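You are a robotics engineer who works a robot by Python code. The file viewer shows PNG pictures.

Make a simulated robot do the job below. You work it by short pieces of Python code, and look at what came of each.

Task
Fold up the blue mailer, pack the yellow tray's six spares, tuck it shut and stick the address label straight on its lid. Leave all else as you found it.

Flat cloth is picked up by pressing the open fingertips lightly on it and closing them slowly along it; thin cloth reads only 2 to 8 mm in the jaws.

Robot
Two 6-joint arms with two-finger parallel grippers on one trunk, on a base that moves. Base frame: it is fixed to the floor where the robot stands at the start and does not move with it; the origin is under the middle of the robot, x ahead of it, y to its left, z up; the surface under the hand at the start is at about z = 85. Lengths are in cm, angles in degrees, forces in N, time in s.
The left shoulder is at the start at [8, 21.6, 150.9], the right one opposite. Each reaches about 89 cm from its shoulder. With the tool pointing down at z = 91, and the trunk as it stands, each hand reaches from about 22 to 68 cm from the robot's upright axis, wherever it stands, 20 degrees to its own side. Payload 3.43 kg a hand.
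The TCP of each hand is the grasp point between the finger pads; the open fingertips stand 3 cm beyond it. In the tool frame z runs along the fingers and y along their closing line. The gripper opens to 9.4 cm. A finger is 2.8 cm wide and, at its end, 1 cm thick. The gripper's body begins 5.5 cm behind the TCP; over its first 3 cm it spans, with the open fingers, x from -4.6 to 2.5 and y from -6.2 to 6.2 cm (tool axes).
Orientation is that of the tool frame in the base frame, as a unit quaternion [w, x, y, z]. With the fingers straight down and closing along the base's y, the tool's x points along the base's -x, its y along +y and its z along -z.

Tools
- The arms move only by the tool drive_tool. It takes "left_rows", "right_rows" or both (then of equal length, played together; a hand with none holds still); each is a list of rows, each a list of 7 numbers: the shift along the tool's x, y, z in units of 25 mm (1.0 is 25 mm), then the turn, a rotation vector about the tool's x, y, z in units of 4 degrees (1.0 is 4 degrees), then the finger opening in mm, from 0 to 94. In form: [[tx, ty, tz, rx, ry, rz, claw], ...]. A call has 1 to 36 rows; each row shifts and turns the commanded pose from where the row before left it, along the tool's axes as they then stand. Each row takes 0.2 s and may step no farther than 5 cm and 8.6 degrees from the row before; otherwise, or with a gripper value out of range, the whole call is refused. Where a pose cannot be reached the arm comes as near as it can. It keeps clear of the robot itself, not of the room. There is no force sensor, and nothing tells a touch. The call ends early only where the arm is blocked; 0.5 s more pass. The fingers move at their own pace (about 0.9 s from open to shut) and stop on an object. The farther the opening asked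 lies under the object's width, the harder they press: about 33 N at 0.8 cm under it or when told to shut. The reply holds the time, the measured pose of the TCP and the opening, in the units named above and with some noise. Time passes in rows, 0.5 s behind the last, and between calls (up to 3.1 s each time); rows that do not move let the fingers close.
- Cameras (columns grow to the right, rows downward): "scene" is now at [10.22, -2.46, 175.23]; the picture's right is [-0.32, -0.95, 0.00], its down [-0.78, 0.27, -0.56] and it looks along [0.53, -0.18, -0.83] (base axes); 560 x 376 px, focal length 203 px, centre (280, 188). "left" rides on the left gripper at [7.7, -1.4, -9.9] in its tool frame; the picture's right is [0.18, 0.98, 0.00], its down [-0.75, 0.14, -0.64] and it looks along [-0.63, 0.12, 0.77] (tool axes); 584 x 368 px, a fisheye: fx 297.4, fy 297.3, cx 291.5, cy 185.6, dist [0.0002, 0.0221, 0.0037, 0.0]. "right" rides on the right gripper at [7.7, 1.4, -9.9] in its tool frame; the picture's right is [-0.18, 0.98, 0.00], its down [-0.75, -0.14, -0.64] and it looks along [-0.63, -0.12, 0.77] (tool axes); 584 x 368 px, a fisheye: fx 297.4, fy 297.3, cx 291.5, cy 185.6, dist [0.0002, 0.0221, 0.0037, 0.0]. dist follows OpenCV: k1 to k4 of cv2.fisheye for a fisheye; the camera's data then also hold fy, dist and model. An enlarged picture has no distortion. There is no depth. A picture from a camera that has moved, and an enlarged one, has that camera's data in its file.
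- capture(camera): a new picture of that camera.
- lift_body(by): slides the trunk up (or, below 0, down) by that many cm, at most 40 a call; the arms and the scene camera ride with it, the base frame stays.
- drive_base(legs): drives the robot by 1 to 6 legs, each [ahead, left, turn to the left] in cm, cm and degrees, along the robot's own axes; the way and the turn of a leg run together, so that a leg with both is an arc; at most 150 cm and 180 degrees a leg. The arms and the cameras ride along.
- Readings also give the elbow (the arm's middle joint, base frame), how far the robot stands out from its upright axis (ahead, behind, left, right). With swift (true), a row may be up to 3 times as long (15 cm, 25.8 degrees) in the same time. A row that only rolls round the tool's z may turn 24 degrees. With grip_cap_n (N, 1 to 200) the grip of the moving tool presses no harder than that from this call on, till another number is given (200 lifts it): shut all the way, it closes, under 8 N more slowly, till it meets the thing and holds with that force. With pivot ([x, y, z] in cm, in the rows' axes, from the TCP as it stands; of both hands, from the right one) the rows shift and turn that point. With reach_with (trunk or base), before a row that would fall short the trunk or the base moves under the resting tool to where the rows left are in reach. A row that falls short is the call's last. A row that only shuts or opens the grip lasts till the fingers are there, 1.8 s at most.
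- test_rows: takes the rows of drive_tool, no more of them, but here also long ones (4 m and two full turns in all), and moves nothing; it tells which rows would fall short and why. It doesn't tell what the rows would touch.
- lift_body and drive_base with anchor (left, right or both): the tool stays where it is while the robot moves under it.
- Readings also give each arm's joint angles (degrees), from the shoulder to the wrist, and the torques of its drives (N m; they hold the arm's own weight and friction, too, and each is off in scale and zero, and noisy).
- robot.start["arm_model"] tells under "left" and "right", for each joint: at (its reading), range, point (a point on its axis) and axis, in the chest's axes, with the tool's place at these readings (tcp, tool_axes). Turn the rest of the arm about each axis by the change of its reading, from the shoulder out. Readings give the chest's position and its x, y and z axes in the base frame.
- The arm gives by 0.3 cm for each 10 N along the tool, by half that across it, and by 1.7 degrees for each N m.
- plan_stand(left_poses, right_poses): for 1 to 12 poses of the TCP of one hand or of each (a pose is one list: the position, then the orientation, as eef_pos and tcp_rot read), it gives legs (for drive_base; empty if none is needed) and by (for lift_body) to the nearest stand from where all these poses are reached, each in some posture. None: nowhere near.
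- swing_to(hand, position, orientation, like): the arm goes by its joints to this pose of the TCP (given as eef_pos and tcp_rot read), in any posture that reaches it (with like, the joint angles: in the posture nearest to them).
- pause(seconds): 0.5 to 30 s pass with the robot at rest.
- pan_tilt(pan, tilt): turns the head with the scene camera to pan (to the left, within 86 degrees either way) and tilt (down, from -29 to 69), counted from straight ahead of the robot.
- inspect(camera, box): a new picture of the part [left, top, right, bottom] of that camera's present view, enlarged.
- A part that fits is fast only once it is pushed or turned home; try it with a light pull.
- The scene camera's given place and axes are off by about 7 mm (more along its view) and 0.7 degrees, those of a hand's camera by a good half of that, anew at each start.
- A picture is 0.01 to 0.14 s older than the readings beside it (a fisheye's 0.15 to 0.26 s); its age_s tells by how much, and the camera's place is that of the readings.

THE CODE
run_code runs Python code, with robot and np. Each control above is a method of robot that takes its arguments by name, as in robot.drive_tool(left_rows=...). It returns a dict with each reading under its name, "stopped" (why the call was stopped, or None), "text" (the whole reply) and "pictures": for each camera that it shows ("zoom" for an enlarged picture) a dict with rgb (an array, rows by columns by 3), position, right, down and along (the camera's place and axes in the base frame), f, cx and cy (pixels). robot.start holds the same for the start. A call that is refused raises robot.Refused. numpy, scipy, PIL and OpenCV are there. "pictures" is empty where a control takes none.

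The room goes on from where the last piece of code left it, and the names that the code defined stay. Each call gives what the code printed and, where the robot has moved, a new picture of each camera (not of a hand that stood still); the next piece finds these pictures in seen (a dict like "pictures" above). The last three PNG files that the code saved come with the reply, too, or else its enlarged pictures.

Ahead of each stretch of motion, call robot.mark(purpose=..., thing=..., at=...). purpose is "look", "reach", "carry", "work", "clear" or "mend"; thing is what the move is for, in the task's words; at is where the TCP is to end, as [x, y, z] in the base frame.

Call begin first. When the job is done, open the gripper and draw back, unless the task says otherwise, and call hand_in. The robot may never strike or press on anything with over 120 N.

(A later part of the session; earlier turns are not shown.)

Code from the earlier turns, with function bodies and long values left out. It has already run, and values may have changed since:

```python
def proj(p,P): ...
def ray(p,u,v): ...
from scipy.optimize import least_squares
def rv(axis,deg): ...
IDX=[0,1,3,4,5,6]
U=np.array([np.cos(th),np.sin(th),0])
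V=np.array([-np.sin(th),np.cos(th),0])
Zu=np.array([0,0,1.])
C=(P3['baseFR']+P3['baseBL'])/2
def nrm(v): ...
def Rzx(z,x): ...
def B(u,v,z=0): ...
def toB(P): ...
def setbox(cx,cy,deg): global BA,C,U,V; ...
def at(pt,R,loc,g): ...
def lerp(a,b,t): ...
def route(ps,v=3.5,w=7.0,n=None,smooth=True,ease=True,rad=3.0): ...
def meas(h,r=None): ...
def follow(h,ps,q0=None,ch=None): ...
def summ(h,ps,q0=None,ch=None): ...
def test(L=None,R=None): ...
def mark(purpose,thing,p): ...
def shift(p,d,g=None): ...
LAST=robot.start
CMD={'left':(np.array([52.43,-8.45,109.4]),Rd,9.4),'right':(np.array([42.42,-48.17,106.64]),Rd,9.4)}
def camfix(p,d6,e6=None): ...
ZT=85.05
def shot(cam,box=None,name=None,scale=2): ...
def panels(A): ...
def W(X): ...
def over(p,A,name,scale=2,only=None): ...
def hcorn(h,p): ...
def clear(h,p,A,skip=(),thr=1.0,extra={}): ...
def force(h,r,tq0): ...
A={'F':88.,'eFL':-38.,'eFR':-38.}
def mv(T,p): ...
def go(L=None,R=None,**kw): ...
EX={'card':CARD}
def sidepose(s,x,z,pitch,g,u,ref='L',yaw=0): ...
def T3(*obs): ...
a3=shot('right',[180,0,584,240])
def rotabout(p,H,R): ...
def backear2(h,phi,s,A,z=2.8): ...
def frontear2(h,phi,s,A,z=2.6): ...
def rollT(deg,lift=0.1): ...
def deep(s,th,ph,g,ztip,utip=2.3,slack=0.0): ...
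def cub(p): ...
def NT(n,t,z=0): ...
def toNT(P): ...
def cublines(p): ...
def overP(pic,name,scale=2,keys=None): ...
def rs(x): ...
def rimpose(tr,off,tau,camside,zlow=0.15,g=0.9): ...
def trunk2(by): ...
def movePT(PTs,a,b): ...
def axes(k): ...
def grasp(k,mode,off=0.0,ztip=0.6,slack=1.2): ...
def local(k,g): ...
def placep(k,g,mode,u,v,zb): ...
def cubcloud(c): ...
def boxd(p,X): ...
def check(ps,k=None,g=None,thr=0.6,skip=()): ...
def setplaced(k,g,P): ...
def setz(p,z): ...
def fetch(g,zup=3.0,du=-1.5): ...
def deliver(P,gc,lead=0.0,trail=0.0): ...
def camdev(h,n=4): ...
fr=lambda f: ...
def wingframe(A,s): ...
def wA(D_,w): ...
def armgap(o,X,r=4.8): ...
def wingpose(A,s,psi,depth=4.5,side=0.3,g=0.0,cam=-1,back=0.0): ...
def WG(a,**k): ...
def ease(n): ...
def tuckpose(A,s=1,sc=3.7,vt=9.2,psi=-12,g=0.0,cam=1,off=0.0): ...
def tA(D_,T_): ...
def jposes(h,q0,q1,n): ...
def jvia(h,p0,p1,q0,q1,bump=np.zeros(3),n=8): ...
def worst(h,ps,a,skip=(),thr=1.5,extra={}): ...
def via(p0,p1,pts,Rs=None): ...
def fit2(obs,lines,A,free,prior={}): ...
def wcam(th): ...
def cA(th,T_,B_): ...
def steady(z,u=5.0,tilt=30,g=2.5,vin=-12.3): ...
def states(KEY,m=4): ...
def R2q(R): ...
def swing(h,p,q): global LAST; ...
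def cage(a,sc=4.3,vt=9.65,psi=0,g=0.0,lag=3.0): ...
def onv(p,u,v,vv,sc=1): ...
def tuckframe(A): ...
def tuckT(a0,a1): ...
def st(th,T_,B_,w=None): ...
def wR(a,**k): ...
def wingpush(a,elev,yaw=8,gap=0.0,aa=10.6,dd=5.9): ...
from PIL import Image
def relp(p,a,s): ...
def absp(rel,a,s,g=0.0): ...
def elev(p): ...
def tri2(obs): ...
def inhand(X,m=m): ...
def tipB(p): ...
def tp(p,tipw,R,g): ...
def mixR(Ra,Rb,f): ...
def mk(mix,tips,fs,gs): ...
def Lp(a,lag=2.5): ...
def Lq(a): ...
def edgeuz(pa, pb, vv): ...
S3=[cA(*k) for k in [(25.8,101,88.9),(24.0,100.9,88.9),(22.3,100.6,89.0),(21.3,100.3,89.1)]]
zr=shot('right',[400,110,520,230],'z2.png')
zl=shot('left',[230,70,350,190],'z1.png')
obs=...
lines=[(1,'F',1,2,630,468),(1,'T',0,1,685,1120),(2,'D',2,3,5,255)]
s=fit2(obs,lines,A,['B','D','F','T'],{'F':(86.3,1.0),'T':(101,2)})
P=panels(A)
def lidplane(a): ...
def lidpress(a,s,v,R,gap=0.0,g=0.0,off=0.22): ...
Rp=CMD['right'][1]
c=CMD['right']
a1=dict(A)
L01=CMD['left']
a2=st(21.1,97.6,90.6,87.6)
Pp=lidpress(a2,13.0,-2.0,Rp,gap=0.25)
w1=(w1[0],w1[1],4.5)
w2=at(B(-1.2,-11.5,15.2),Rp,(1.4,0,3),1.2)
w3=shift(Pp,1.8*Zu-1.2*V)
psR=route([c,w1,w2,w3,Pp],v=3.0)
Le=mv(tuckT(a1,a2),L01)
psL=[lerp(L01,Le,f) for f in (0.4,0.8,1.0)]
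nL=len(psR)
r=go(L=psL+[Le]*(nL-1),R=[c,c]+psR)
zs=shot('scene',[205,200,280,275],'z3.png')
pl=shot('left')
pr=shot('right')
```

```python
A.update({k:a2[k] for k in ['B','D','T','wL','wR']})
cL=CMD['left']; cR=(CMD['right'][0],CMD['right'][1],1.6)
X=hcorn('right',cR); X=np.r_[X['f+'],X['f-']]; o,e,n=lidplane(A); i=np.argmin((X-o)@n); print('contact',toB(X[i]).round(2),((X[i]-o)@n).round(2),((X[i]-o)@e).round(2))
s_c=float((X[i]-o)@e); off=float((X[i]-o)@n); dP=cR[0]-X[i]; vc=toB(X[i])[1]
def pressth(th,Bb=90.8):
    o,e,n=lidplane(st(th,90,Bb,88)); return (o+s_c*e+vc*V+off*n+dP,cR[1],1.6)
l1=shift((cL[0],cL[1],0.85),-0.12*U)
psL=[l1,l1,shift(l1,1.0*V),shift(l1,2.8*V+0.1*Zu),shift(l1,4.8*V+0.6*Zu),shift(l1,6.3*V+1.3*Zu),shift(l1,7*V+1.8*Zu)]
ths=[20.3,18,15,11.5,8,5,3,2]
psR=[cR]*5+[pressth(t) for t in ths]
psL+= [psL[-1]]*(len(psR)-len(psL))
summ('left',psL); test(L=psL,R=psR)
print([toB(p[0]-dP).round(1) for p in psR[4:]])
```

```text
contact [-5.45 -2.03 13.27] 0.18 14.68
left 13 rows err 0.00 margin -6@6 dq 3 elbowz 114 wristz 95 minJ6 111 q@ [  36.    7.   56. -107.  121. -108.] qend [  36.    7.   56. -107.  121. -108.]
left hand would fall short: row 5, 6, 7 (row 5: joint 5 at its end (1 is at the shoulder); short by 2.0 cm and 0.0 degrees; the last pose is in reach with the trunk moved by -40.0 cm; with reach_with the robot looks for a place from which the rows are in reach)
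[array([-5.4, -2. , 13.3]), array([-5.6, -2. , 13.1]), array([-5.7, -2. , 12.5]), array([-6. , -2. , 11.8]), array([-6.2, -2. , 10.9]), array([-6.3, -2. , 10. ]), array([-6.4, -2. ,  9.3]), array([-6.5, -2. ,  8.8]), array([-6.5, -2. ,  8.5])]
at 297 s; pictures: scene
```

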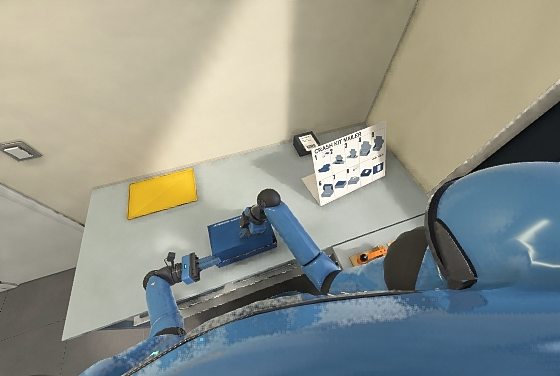

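```python
tL=l1[0]+3*l1[1][:,2]
def Lw(dv,dz,yaw,du=0,g=0.85): return at(tL+dv*V+dz*Zu+du*U,rv(Zu,yaw)@l1[1],(0,0,3),g)
psL=[l1,l1,Lw(0.9,0,0.8),Lw(2.4,0.05,3.2),Lw(4.0,0.5,8),Lw(5.4,1.5,13,-0.3),Lw(6.3,2.6,17,-0.6),Lw(6.6,3.1,18.5,-0.7)]
psR=[cR]*5+[pressth(t) for t in ths]
psL+= [psL[-1]]*(len(psR)-len(psL))
summ('left',psL); print([round(x['q'][5],1) for x in follow('left',psL[:8])]); print(worst('left',psL[2:8],A,thr=1.0)); test(L=psL,R=psR)
```

```text
left 13 rows err 0.00 margin 2@3 dq 6 elbowz 113 wristz 95 minJ6 111 q@ [  31.    3.   58. -104.  113. -109.] qend [  43.   -7.   75.  -99.  112. -101.]
[np.float64(111.4), np.float64(111.4), np.float64(112.2), np.float64(112.9), np.float64(112.6), np.float64(112.4), np.float64(112.0), np.float64(111.9)]
{'T/f-': (0.27, 0), 'eFL/f-': (0.93, 0), 'wL/f-': (0.14, 0), 'oL/f-': (0.53, 0), 'sL/f-': (0.6, 0), 'iL/f-': (0.52, 0)}
every row is in reach
at 297 s; pictures: scene
```

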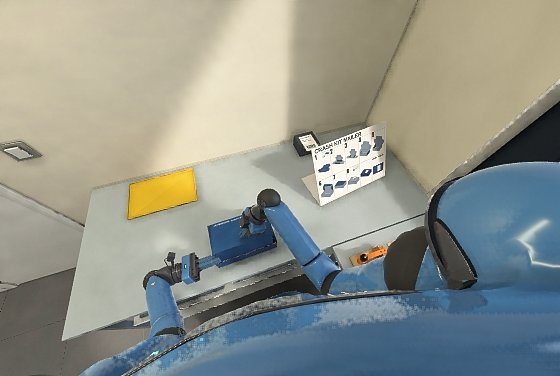

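```python
r_=robot.capture(camera='right'); print([k for k in r_.keys()]); print(r_['text'][:900])
Image.fromarray(r_['pictures']['right']['rgb']).save('r.png')
```

```text
['stopped', 'text', 'taken', 'pictures']
taken
at 297 s; pictures: r.png
```

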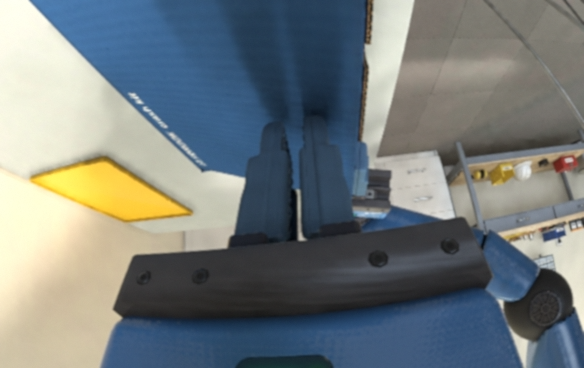

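```python
cR=CMD['right']
psR=[cR]*6+[(pressth(t)[0],cR[1],0.0) for t in ths]
psL=[l1]+psL[:8]; psL+= [psL[-1]]*(len(psR)-len(psL))
tq0=np.array(LAST['right_joint torques'])[IDX]
mark('work','lid of the mailer, tucked shut',psR[-1][0])
r=go(L=psL,R=psR)
print(force('right',r,tq0))
a3=st(2,88,90.8,88)
zs=shot('scene',[205,200,280,275],'z3.png'); pl=shot('left'); pr=shot('right')
over(pr,a3,'o_r.png',2,only=['T','F','oR','D']); over(pl,a3,'o_l.png',2,only=['T','F','wL','oL','D'])
```

```text
STOPPED stopped in row 14 (right hand): the arm was blocked; the commanded pose is now the measured one time: 300.5
left_eef_pos: [47.55, 12.58, 97.7]
left_tcp_rot: [0.507, 0.588, -0.402, 0.485]
left_opening: 0.83
left_joint angles: [43.6, -6.8, 0.0, 74.8, -100.1, 111.5, -102.1]
left_joint torques: [-3.26, 6.53, -0.04, 6.1, 1.71, 1.01, 0.43]
left_elbow: [20.7, 17.36, 113.56]
right_eef_pos: [49.37, -9.33, 99.74]
right_tcp_rot: [0.211, -0.624, 0.733, 0.169]
right_opening: 0.0
right_joint angles: [-18.3, -1.6, 0.0, 105.2, 29.6, -92.2, -69.0]
right_joint torques: [-0.73, 6.11, 0.84, 5.75, -0.1, 0.31, -0.04]
right_elbow: [16.13, -24.19, 113.13]
left joints allow a turn about the tool's z of: [70.0, -270.0]
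right joints allow a turn about the tool's z of: [240.0, -100.0]
trunk travel left (down, up): [-83.0, 1.0]
robot x, y, heading: [9.38, -1.85, -10.9]
stands out: [45.8, 40.1, 45.8, 34.7]
chest position: [9.44, -1.84, 149.71]
chest axes: [[0.9826, -0.186, -0.0013], [0.186, 0.9826, -0.0001], [0.0013, -0.0001, 1.0]]
head pan, tilt: [-18.8, 55.9]
stopped in row 14 (right hand): the arm was blocked; the commanded pose is now the measured one
left B [-9.46 19.24 12.65] dev [ 0.06  0.06 -0.57] rot 1.4 open 0.83 tq [-3.26  6.53  6.1   1.71  1.01  0.43]
right B [-3.76 -2.   14.69] dev [0.92 0.29 2.89] rot 1.6 open 0.0 tq [-0.73  6.11  5.75 -0.1   0.31 -0.04]
Traceback (most recent call last):
  File "code232", line 6, in <module>
    r=go(L=psL,R=psR)
  File "code47", line 15, in go
    return _go(L,R,**kw)
RuntimeError: stopped
at 301 s; pictures: scene, right, left
```

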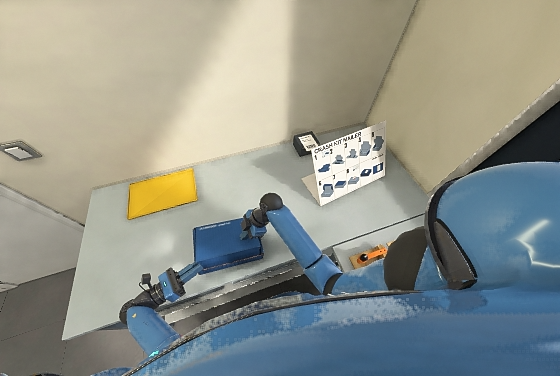

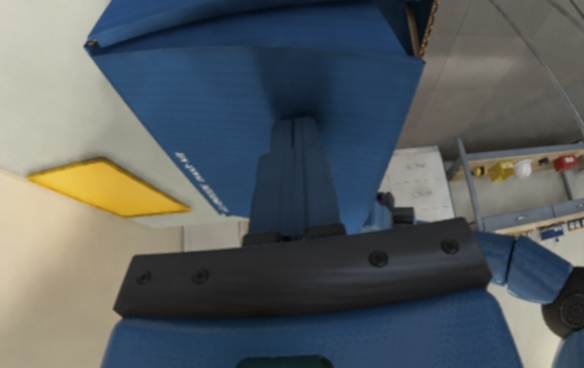

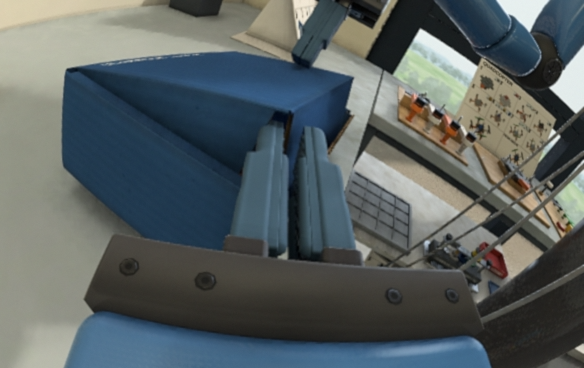

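```python
for h in CMD:
    m=meas(h); CMD[h]=(m[0],m[1],0.85 if h=='left' else 0.0)
zs=shot('scene',[175,205,275,290],'z3.png'); pl=shot('left'); pr=shot('right')
zl=shot('left',[220,60,370,190],'z1.png')
Image.fromarray(pr['rgb']).resize((1168,736),Image.LANCZOS).save('r.png')
```

```text
at 301 s; pictures: z3.png, z1.png, r.png
```

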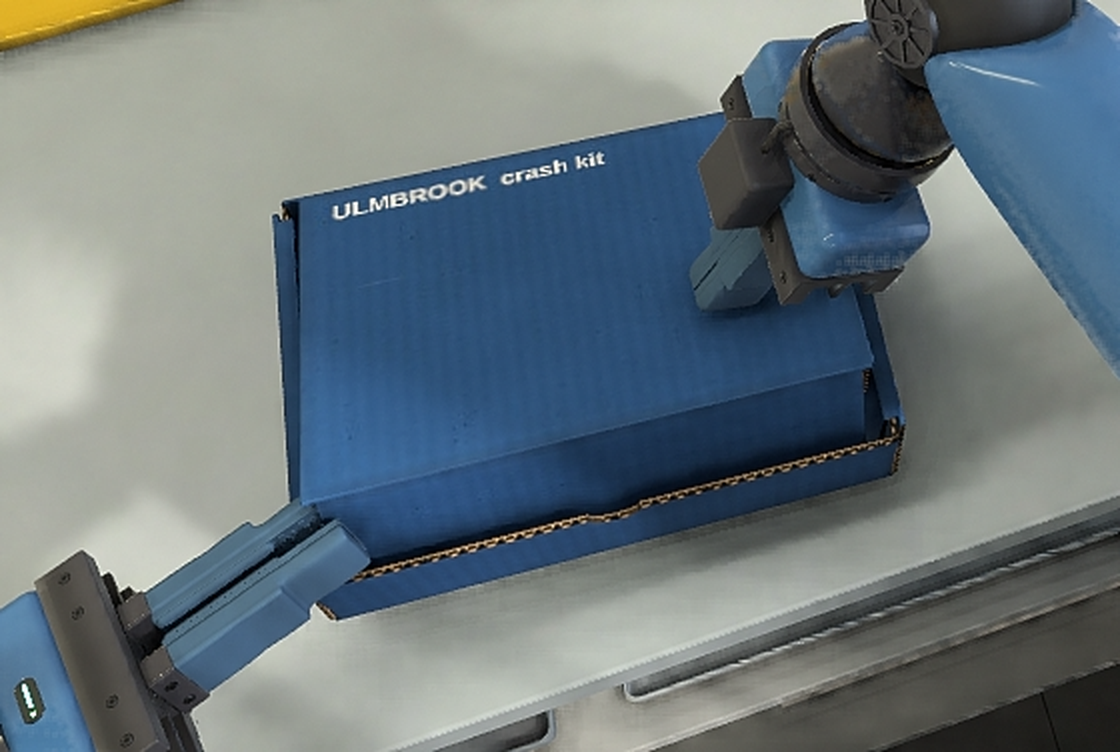

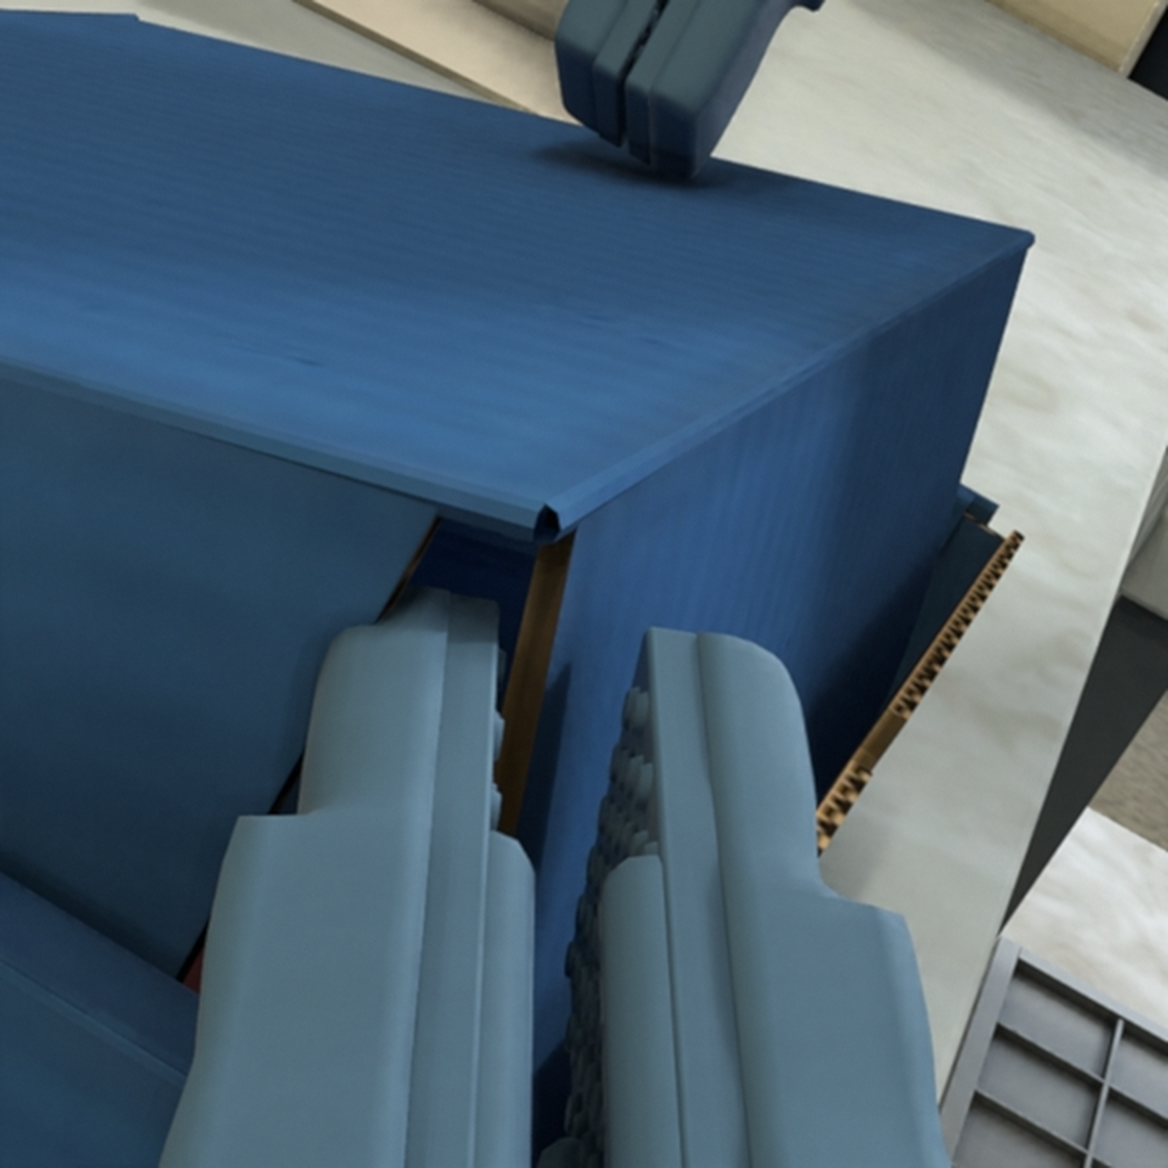

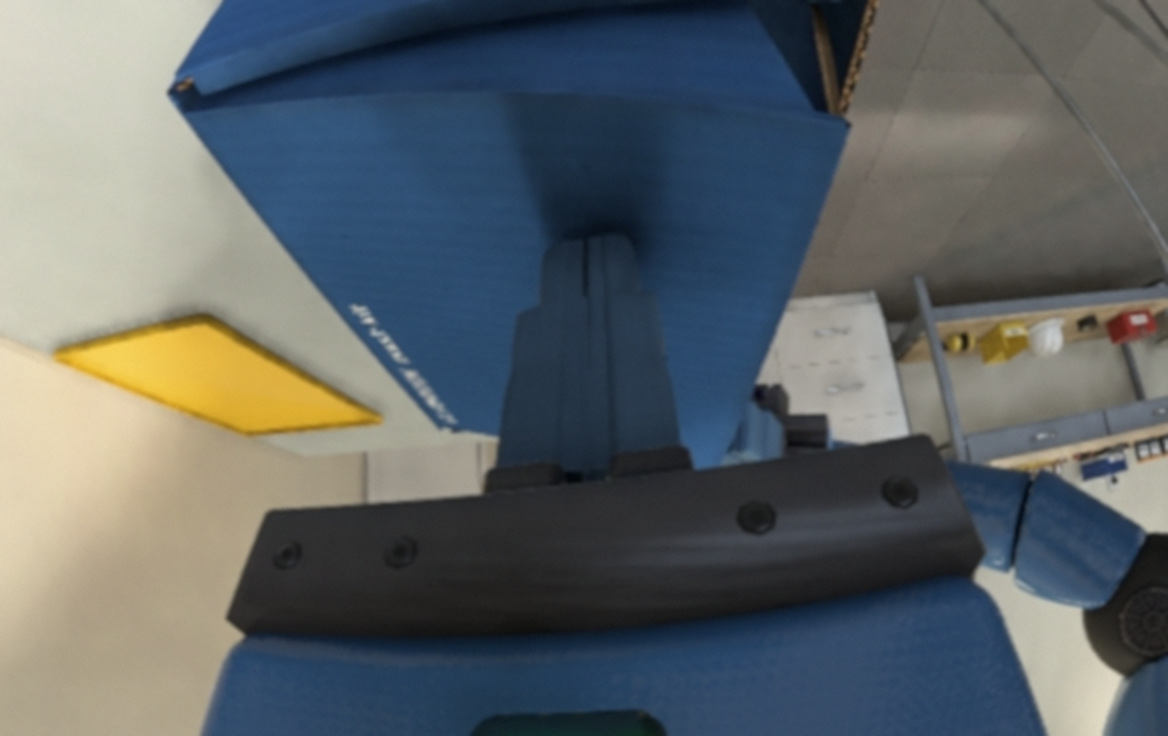

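```python
Image.fromarray(pl['rgb']).resize((1168,736),Image.LANCZOS).save('l.png')
setbox(52.5,-2.0,-16.0)
A.update(B=86,D=180-86-17,T=92,F=84)
obs=[(zs,2,[('D',2,303,503),('D',1,872,366),('D',3,299,201),('F',6,333,618),('F',1,897,434),('F',0,893,474),('oL',2,274,215),('F',3,615,516)]),
     (zl,2,[('D',2,549,520),('D',1,1032,240),('F',1,1020,535),('oR',1,996,505)]),
     (pr,2,[('D',1,848,123),('D',0,183,112),('oR',2,170,93)]),
     (pl,2,[('oL',2,130,140),('oL',3,126,333)])]
lines=[(0,'F',4,5,360,577),(0,'D',0,3,715,114),(1,'T',0,1,962,482),(1,'T',6,7,515,780),(2,'F',1,2,872,5),(3,'oL',0,3,215,472)]
s=fit2(obs,lines,A,['B','D','F','T'],{})
print(s.fun.round(1))
P=panels(A); print(180-A['B']-A['D'],np.array(P['T'])[[3,0]].round(2),np.array(P['F'])[1].round(2),toNT(C))
over(zs,A,'o_s.png',2,only=['T','F','D','oL']); over(pr,A,'o_r.png',2,only=['T','F','oR','D']); over(pl,A,'o_l.png',2,only=['T','F','wL','oL','D'])
```

```text
pose [ 52.31  -2.36 -11.62] moved [-0.19 -0.36  4.38  0.47] +- [0.2  0.24 0.26] {'B': (86.2, 0.5), 'D': (78.2, 0.6), 'F': (84.7, 0.5), 'T': (92.2, 0.9)} maxres 34.7
[ -4.    2.5  -2.8  -0.7   1.3   0.2   7.8  -0.8  -0.7   1.    0.6  -1.    2.    0.1  -0.7   0.3  -2.8   0.5   1.    1.4   1.1  -6.9   0.5  -1.6  -0.8   0.5
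   0.8  -0.4  -0.1   0.2   0.1  -0.5  -4.1  34.4   0.   34.7   0.2  -0.4  -0.6  -0.4   0.8   2.2  -1.2   0.2  -0.2  -2.1  -0.7   1.   -1.1   0.   -1.1   0.1
  -1.6  -0.5   6.7   5.1   1.    0.7  14.8   4.7  -0.5   1.9  -0.9 -19.2  -0.   -0.    0.4   3.9]
15.568286788927907 [[ -8.39  -9.2    5.2 ]
 [ -6.72 -11.15  12.2 ]] [ -8.92 -12.55   7.67] [51.83  7.49  0.  ]
at 301 s; pictures: o_s.png, o_r.png, o_l.png
```

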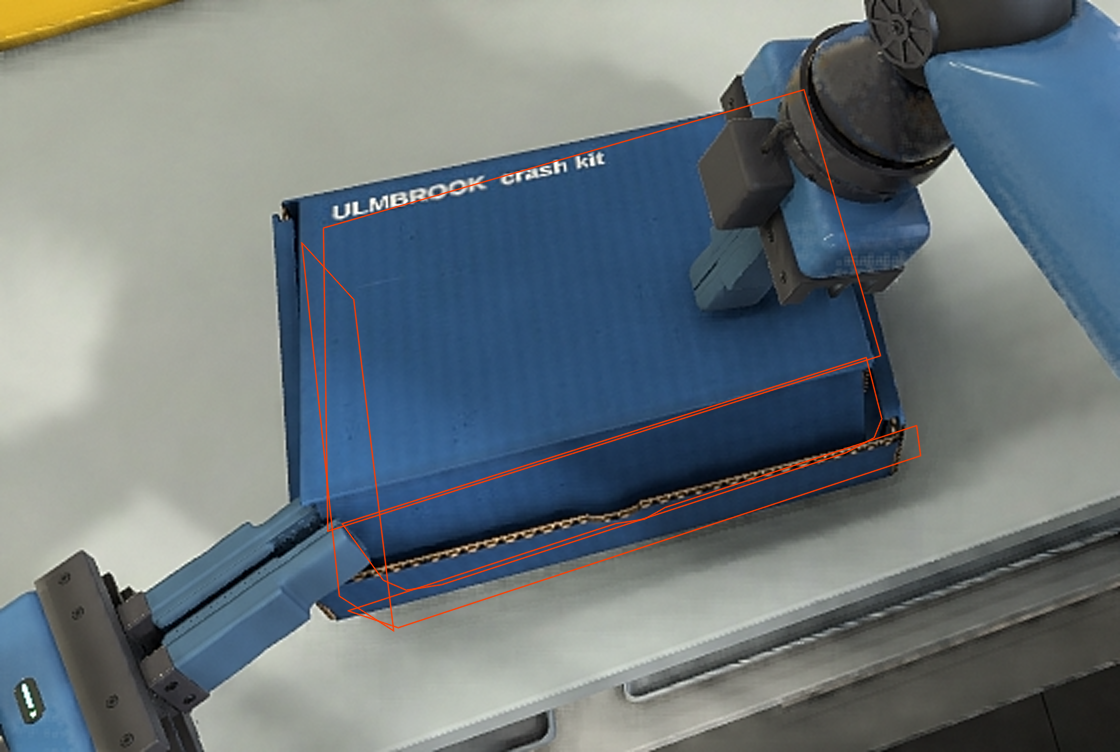

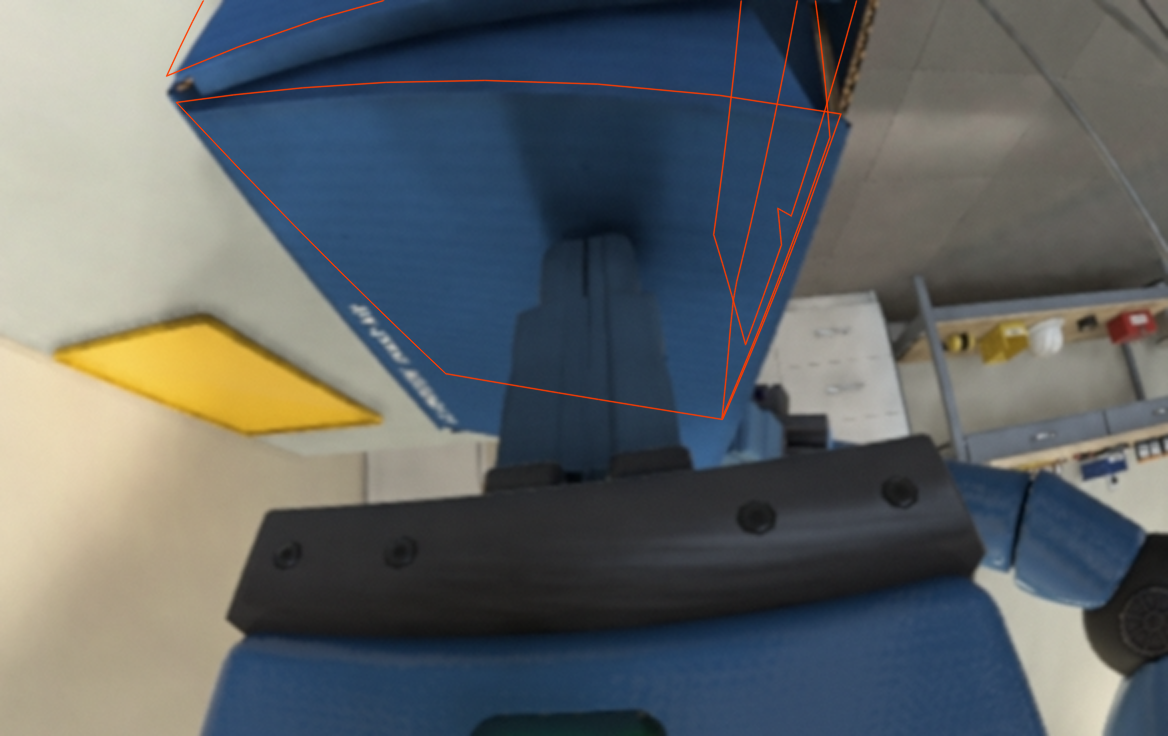

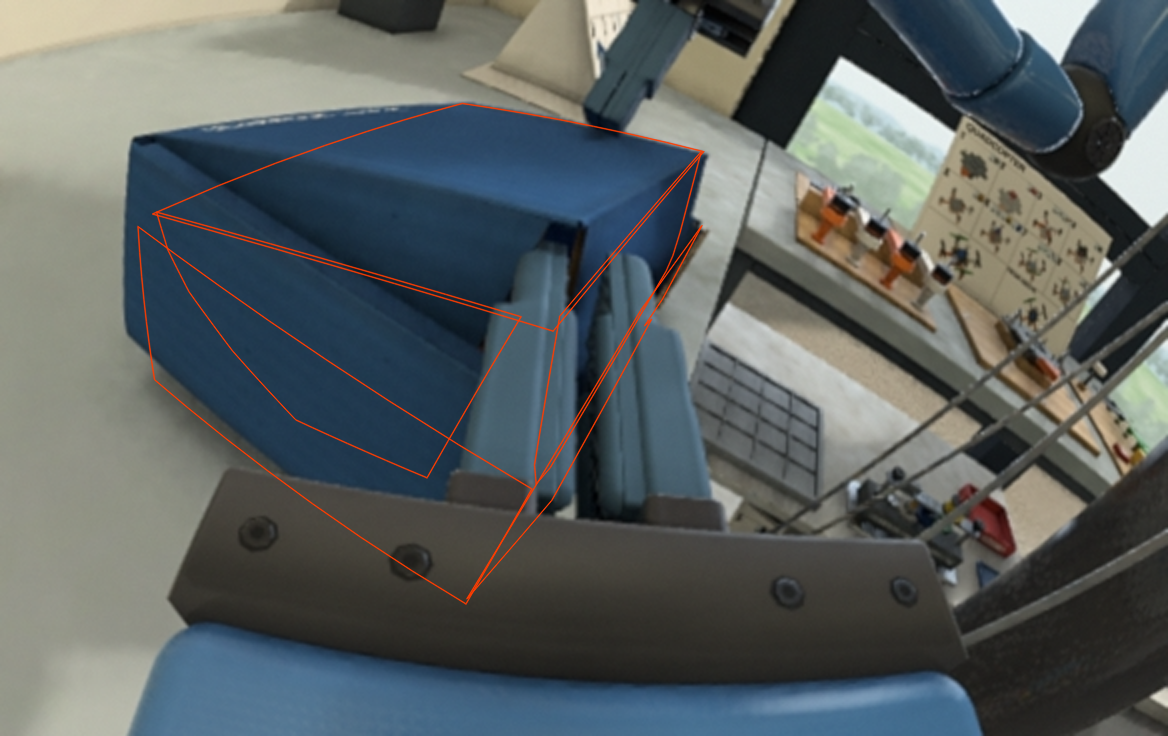

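```python
def fit6(obs,lines,A,free,x0=None):
    n=len(free)
    def Wd(x,X):
        R=rv(Zu,BA+x[5])@rv(np.array([1.,0,0]),x[3])@rv(np.array([0,1.,0]),x[4])
        return C+x[:3]+(X+0.15*(X[:,2:]>3)*np.array([0,0,1.]))@R.T
    def rs(x):
        a=dict(A); a.update(zip(free,x[6:6+n])); P=panels(a); o=[]
        for j,(p,sc,ob) in enumerate(obs):
            e=x[6+n+6*j:12+n+6*j]; q=camfix(p,e); sg=(0.3,0.3) if p['position'][2]>150 else (.12,.2)
            if ob: o+=list(((proj(q,Wd(x,np.array([P[k][i] for k,i,_,_ in ob])))*sc-np.array([b[2:] for b in ob]))/3).ravel())
            o+=list(e[:3]/sg[0])+list(e[3:]/sg[1])
            for jj,k,i1,i2,uu,vv in lines:
                if jj==j:
                    X=Wd(x,P[k][[i1,i2]]); nn=nrm(np.cross(X[0]-q['position'],X[1]-q['position'])); r=nrm(ray(q,uu/sc,vv/sc)); o.append(float(nn@r)*q['f']*sc/3)
        return np.array(o)
    s=least_squares(rs,np.r_[np.zeros(6),[A[k] for k in free],np.zeros(6*len(obs))],loss='soft_l1')
    a=dict(A); a.update(zip(free,s.x[6:6+n])); print(s.x[:6+n].round(2),'maxres',np.abs(s.fun).max().round(1))
    return s,a,(lambda X:Wd(s.x,np.atleast_2d(X)))
s6,a6,W6=fit6(obs,lines,A,['B','D','F','T'])
P=panels(a6); print('theta',180-a6['B']-a6['D'])
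print('base corners z',(W6(P['base'])[:,2]-ZT).round(2),[toNT(x).round(1) for x in W6(P['base'])])
Rb=np.array([W6(e)[0]-W6(np.zeros(3))[0] for e in np.eye(3)]).T; ob=W6(np.zeros(3))[0]
for h in ('left','right'):
    m=meas(h); X=hcorn(h,m); 
    for k in ('f+','f-'): print(h,k,((X[k]-ob)@Rb).round(1)[np.argsort(-((X[k]-m[0])@m[1][:,2]))[:4]].tolist())
    print(h,'axes',(Rb.T@m[1]).round(2).T.tolist())
print(np.array(P['T'])[[7,6,4]].round(1),np.array(P['wL'])[[5,6]].round(1))
```

```text
[ 0.31  1.33  1.64  6.99  0.69 -1.92 85.55 80.01 84.82 89.66] maxres 14.1
theta 14.44677786439793
base corners z [0.34 3.47 3.27 0.14] [array([43. , -3.5,  0.3]), array([44.2, 22. ,  3.5]), array([60.8, 21.2,  3.3]), array([59.6, -4.3,  0.1])]
left f+ [[-7.7, 10.1, 8.4], [-8.1, 10.3, 11.4], [-7.2, 10.7, 11.1], [-8.6, 9.8, 8.7]]
left f- [[-5.5, 11.3, 10.7], [-6.0, 10.8, 8.0], [-6.4, 10.9, 10.9], [-6.9, 10.4, 8.2]]
left axes [[0.18, 0.19, 0.97], [-0.9, -0.36, 0.24], [0.39, -0.92, 0.1]]
right f+ [[-2.5, -4.7, 11.8], [-2.3, -7.3, 10.7], [-1.5, -4.7, 11.9], [-1.3, -7.2, 10.7]]
right f- [[-0.5, -4.6, 11.9], [-0.3, -7.1, 10.7], [-1.5, -4.7, 11.9], [-1.3, -7.2, 10.7]]
right axes [[0.07, -0.91, -0.41], [-1.0, -0.07, -0.02], [-0.01, 0.41, -0.91]]
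[[-6.7 11.2 11.9]
 [-8.1 11.2  6.8]
 [-8.6  9.2  4.9]] [[-5.  12.   4.4]
 [-5.9 11.7 11.7]]
at 301 s; pictures: none, as the robot has not moved
```

```python
Pb=W6(P['base']); e0,e1=Pb[0],Pb[3]; ud=nrm((e1-e0)*[1,1,0]); vd=np.cross(Zu,ud)
cc=(e0+e1)/2+12.85*vd
setbox(cc[0],cc[1],np.degrees(np.arctan2(ud[1],ud[0]))); A.update({k:float(a6[k]) for k in ['B','D','F','T']}); print(C,BA,toNT(C))
cL=CMD['left']; cR=CMD['right']
wall=W6(np.array([-7,12.5,7.9]))[0]; dL=B(-7,12.5,8.05)-wall+0.15*Zu; print('shift',dL.round(2))
Ld=shift(cL,dL)
print(tipB(Ld),elev(Ld),clear('left',Ld,A,thr=1.0)); X=hcorn('left',Ld); print(np.array([toB(x) for x in X['f-']]).round(1).tolist())
def steady2(z,u,tilt,g,vin): return at(B(u,vin,z),rv(U,tilt)@Rzx(-Zu,-V),(-1.4,0,3),g)
PS=steady2(9.6,-3.0,3,3.0,-12.75)
w1=shift(cR,1.6*Zu-1.0*V); w2=steady2(13.2,-2.5,14,2.0,-12.3)
psR=route([cR,w1,w2,PS],v=2.5,w=6)
psL=[lerp(cL,Ld,f) for f in ease(6)]; psL+=[Ld]*(len(psR)-len(psL))
print(len(psR),[ (tipB(p).tolist(),clear('right',p,A,thr=1.5)) for p in psR]); summ('right',psR); summ('left',psL); test(L=psL,R=psR)
```

```text
[52.62 -0.95 85.05] -13.446955518567414 [51.87  8.93  0.  ]
shift [-0.58 -0.38 -3.04]
[-7.4  8.7  9.6] (-78.7, 22.8, -0.9) ['F/f-u 0.39', 'D/f- 0.93', 'T/f- -0.44', 'eFL/f-u 0.25', 'wL/f-u 0.71', 'oL/f-u -0.12', 'sL/f-u -0.06', 'iL/f-u -0.10']
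[[-7.4, 11.6, 7.9], [-6.4, 9.2, 7.9], [-8.3, 11.3, 8.1], [-7.3, 8.8, 8.1], [-6.9, 11.8, 10.7], [-5.8, 9.3, 10.6], [-7.8, 11.4, 10.9], [-6.7, 9.0, 10.8]]
7 [([-1.3, -7.9, 12.9], []), ([-1.6, -9.6, 13.4], []), ([-2.0, -11.4, 13.2], []), ([-2.3, -12.8, 12.6], []), ([-2.7, -13.7, 11.5], ['D/f+ 0.70', 'wR/f+ 0.74']), ([-2.9, -14.0, 10.2], ['D/f- 0.89', 'wR/f+ 0.95']), ([-3.0, -14.1, 9.5], ['D/f- 1.02', 'wR/f+ 1.01'])]
right 7 rows err 0.00 margin 11@5 dq 6 elbowz 113 wristz 118 minJ6 94 q@ [ -25.   -2.  108.    5. -104.  -61.] qend [ -26.   -2.  107.    3. -104.  -60.]
left 7 rows err 0.01 margin 4@0 dq 2 elbowz 113 wristz 95 minJ6 110 q@ [  44.   -7.   74. -100.  111. -103.] qend [  44.   -5.   67. -102.  110. -109.]
every row is in reach
at 301 s; pictures: scene
```

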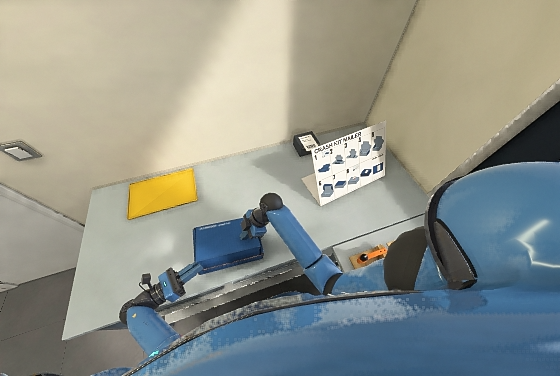

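```python
wall=ob+Rb@np.array([-7,12.5,8.05]); dL=B(-7,12.5,8.05)-wall+0.15*Zu; print('shift',dL.round(2))
Ld=shift(cL,dL)
print(tipB(Ld),elev(Ld),clear('left',Ld,A,thr=1.0)); X=hcorn('left',Ld); print(np.array([toB(x) for x in X['f-']]).round(1).tolist())
PS=steady2(10.0,-3.0,3,3.0,-12.9)
w1=shift(cR,1.6*Zu-1.0*V); w2=steady2(13.4,-2.5,14,2.0,-12.9)
psR=route([cR,w1,w2,PS],v=2.5,w=6)
psL=[lerp(cL,Ld,f) for f in ease(6)]; psL+=[Ld]*(len(psR)-len(psL))
print(len(psR),worst('right',psR,A)); summ('left',psL); test(L=psL,R=psR)
```

```text
shift [ 0.14  1.15 -3.04]
[-7.  10.4  9.6] (-78.7, 22.8, -0.9) ['F/f+u 0.57', 'D/f- 0.86', 'T/f+ 0.18', 'eFL/f- 0.38', 'wL/f- 0.05', 'oL/f- 0.06', 'sL/f- 0.10', 'iL/f- 0.02']
[[-7.1, 13.3, 7.9], [-6.0, 10.8, 7.9], [-8.0, 12.9, 8.1], [-6.9, 10.4, 8.1], [-6.5, 13.5, 10.7], [-5.5, 11.0, 10.6], [-7.4, 13.1, 10.9], [-6.4, 10.6, 10.8]]
7 {'D/f+': (1.19, 4), 'wR/f+': (1.17, 6), 'D/f-': (1.15, 6)}
left 7 rows err 0.00 margin 3@4 dq 2 elbowz 113 wristz 95 minJ6 112 q@ [  45.   -3.   65. -103.  112. -109.] qend [  45.   -3.   64. -103.  112. -109.]
every row is in reach
at 301 s; pictures: scene
```

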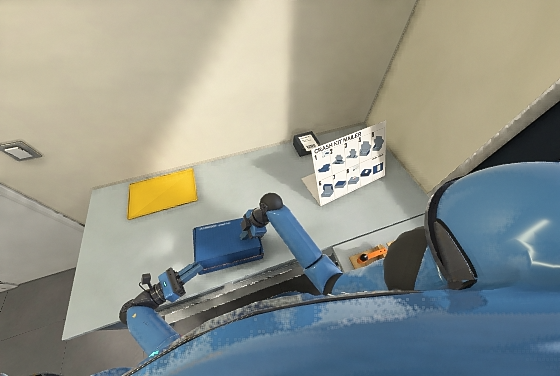

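```python
Ld=shift(Ld,0.2*Zu)
psL=[lerp(cL,Ld,f) for f in ease(6)]; psL+=[Ld]*(len(psR)-len(psL))
mark('mend','mailer, set down flat',Ld[0])
r=go(L=psL,R=psR)
zs=shot('scene',[175,205,275,290],'z3.png'); pl=shot('left'); pr=shot('right')
over(zs,A,'o_s.png',2,only=['T','F','D','oL','oR']); over(pr,A,'o_r.png',2,only=['T','F','oR','sR','D']); over(pl,A,'o_l.png',2,only=['T','F','wL','oL','D'])
```

```text
left B [-8.31 12.87 10.  ] dev [-0.1  -0.26  0.19] rot 0.5 open 0.82 tq [-2.32  6.6   6.15  1.24  0.86  0.15]
right B [ -3.14 -14.43  12.75] dev [-0.14  0.02 -0.17] rot 0.5 open 2.98 tq [0.01 7.41 7.86 0.02 0.14 0.03]
at 304 s; pictures: scene, right, left, o_s.png, o_r.png, o_l.png
```

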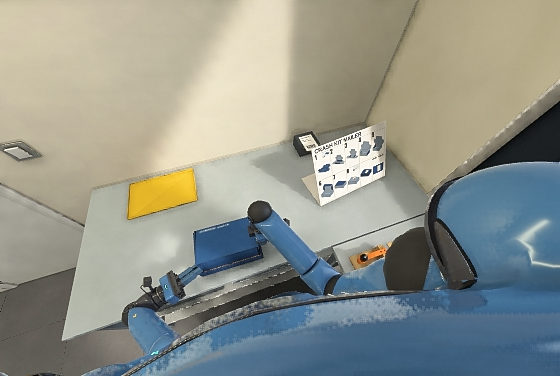

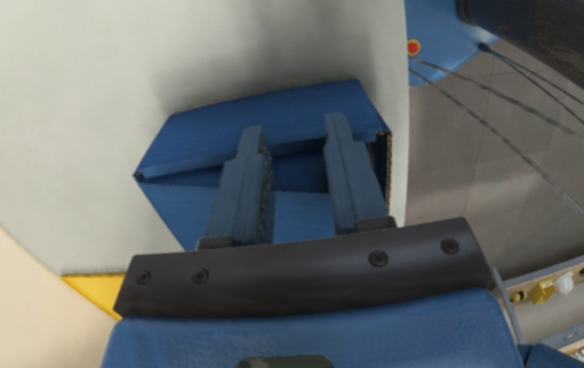

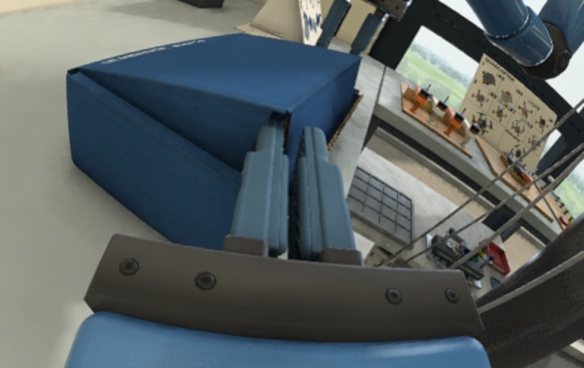

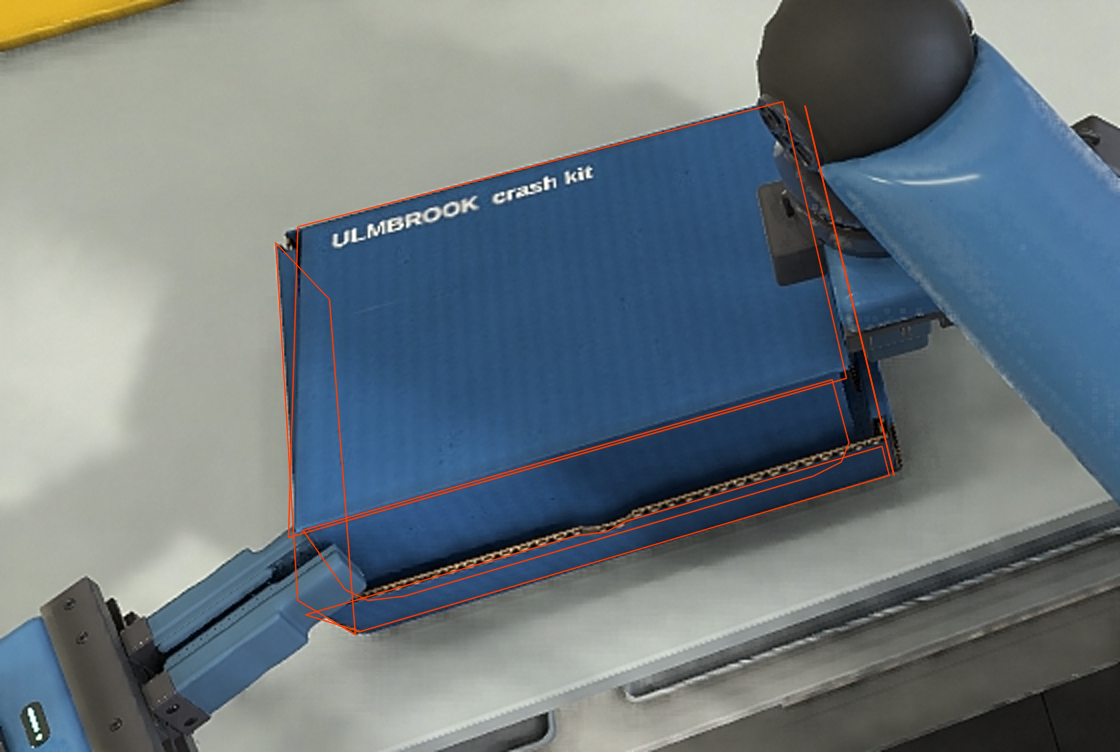

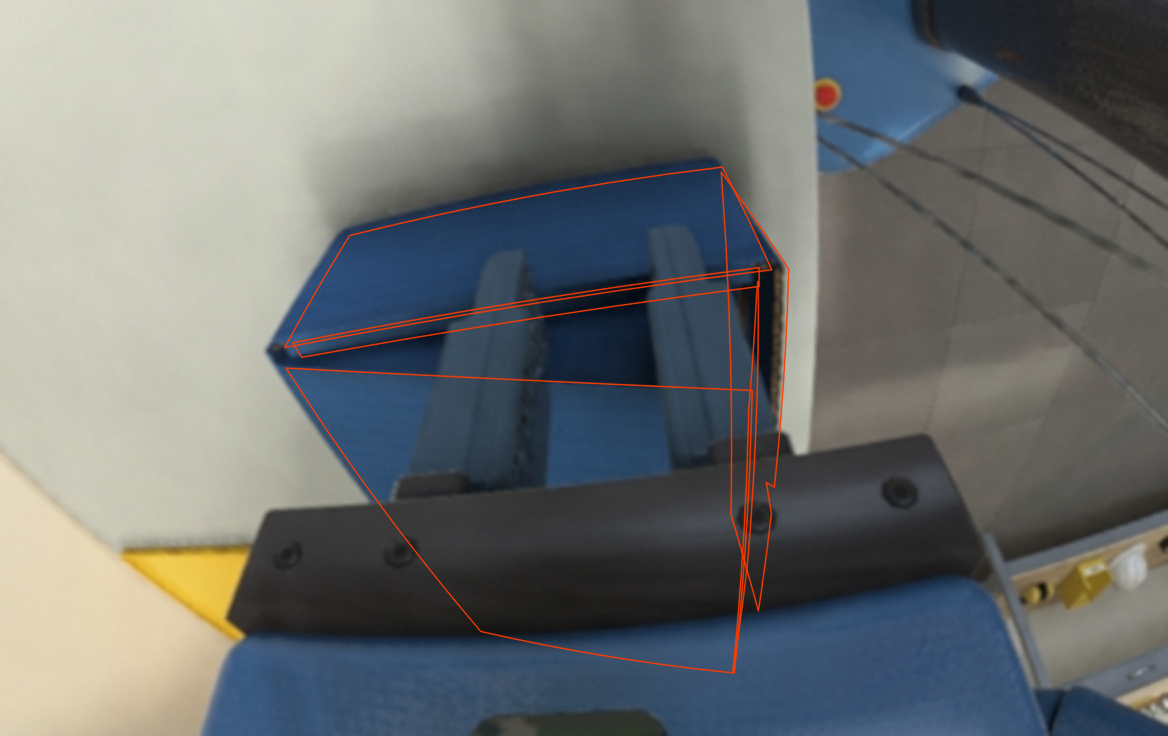

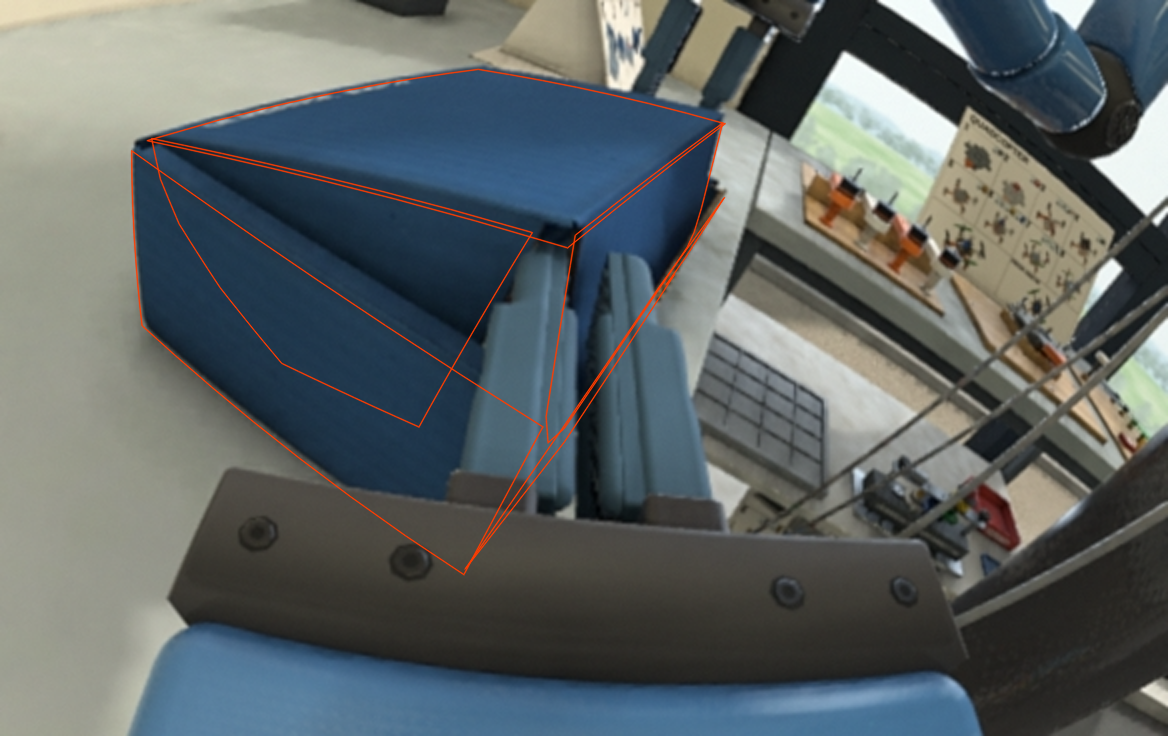

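```python
zr=shot('right',[120,60,410,240],'z1.png')
obs=[(zs,2,[('D',2,299,531),('D',3,299,229),('F',6,358,634),('F',1,887,436),('F',0,895,469),('oL',2,277,243),('F',3,608,526)]),
     (pr,2,[('oR',0,719,159),('oR',3,341,230),('F',1,780,263),('oR',1,766,261),('oR',2,276,343)]),
     (pl,2,[('oL',2,134,146),('oL',3,142,324),('D',2,574,226),('D',1,721,116)])]
lines=[(0,'F',4,5,365,595),(0,'D',0,3,750,106),(1,'F',1,2,777,420),(2,'oL',0,3,340,484)]
s6,a6,W6=fit6(obs,lines,A,['B','D','F'])
s=fit2(obs,lines,A,['B','D','F'],{})
print(180-A['B']-A['D'])
over(zr,A,'o_r.png',2,only=['F','oR','sR','D'])
```

```text
[ 0.01 -0.24  0.02  0.36  0.58  0.63 85.4  79.79 85.45] maxres 2.2
pose [ 52.67  -1.26 -12.94] moved [ 0.05 -0.31  0.51  0.13] +- [0.12 0.12 0.27] {'B': (85.4, 0.8), 'D': (79.1, 1.1), 'F': (85.7, 0.6)} maxres 2.7
15.447508790679251
at 304 s; pictures: z1.png, o_r.png
```

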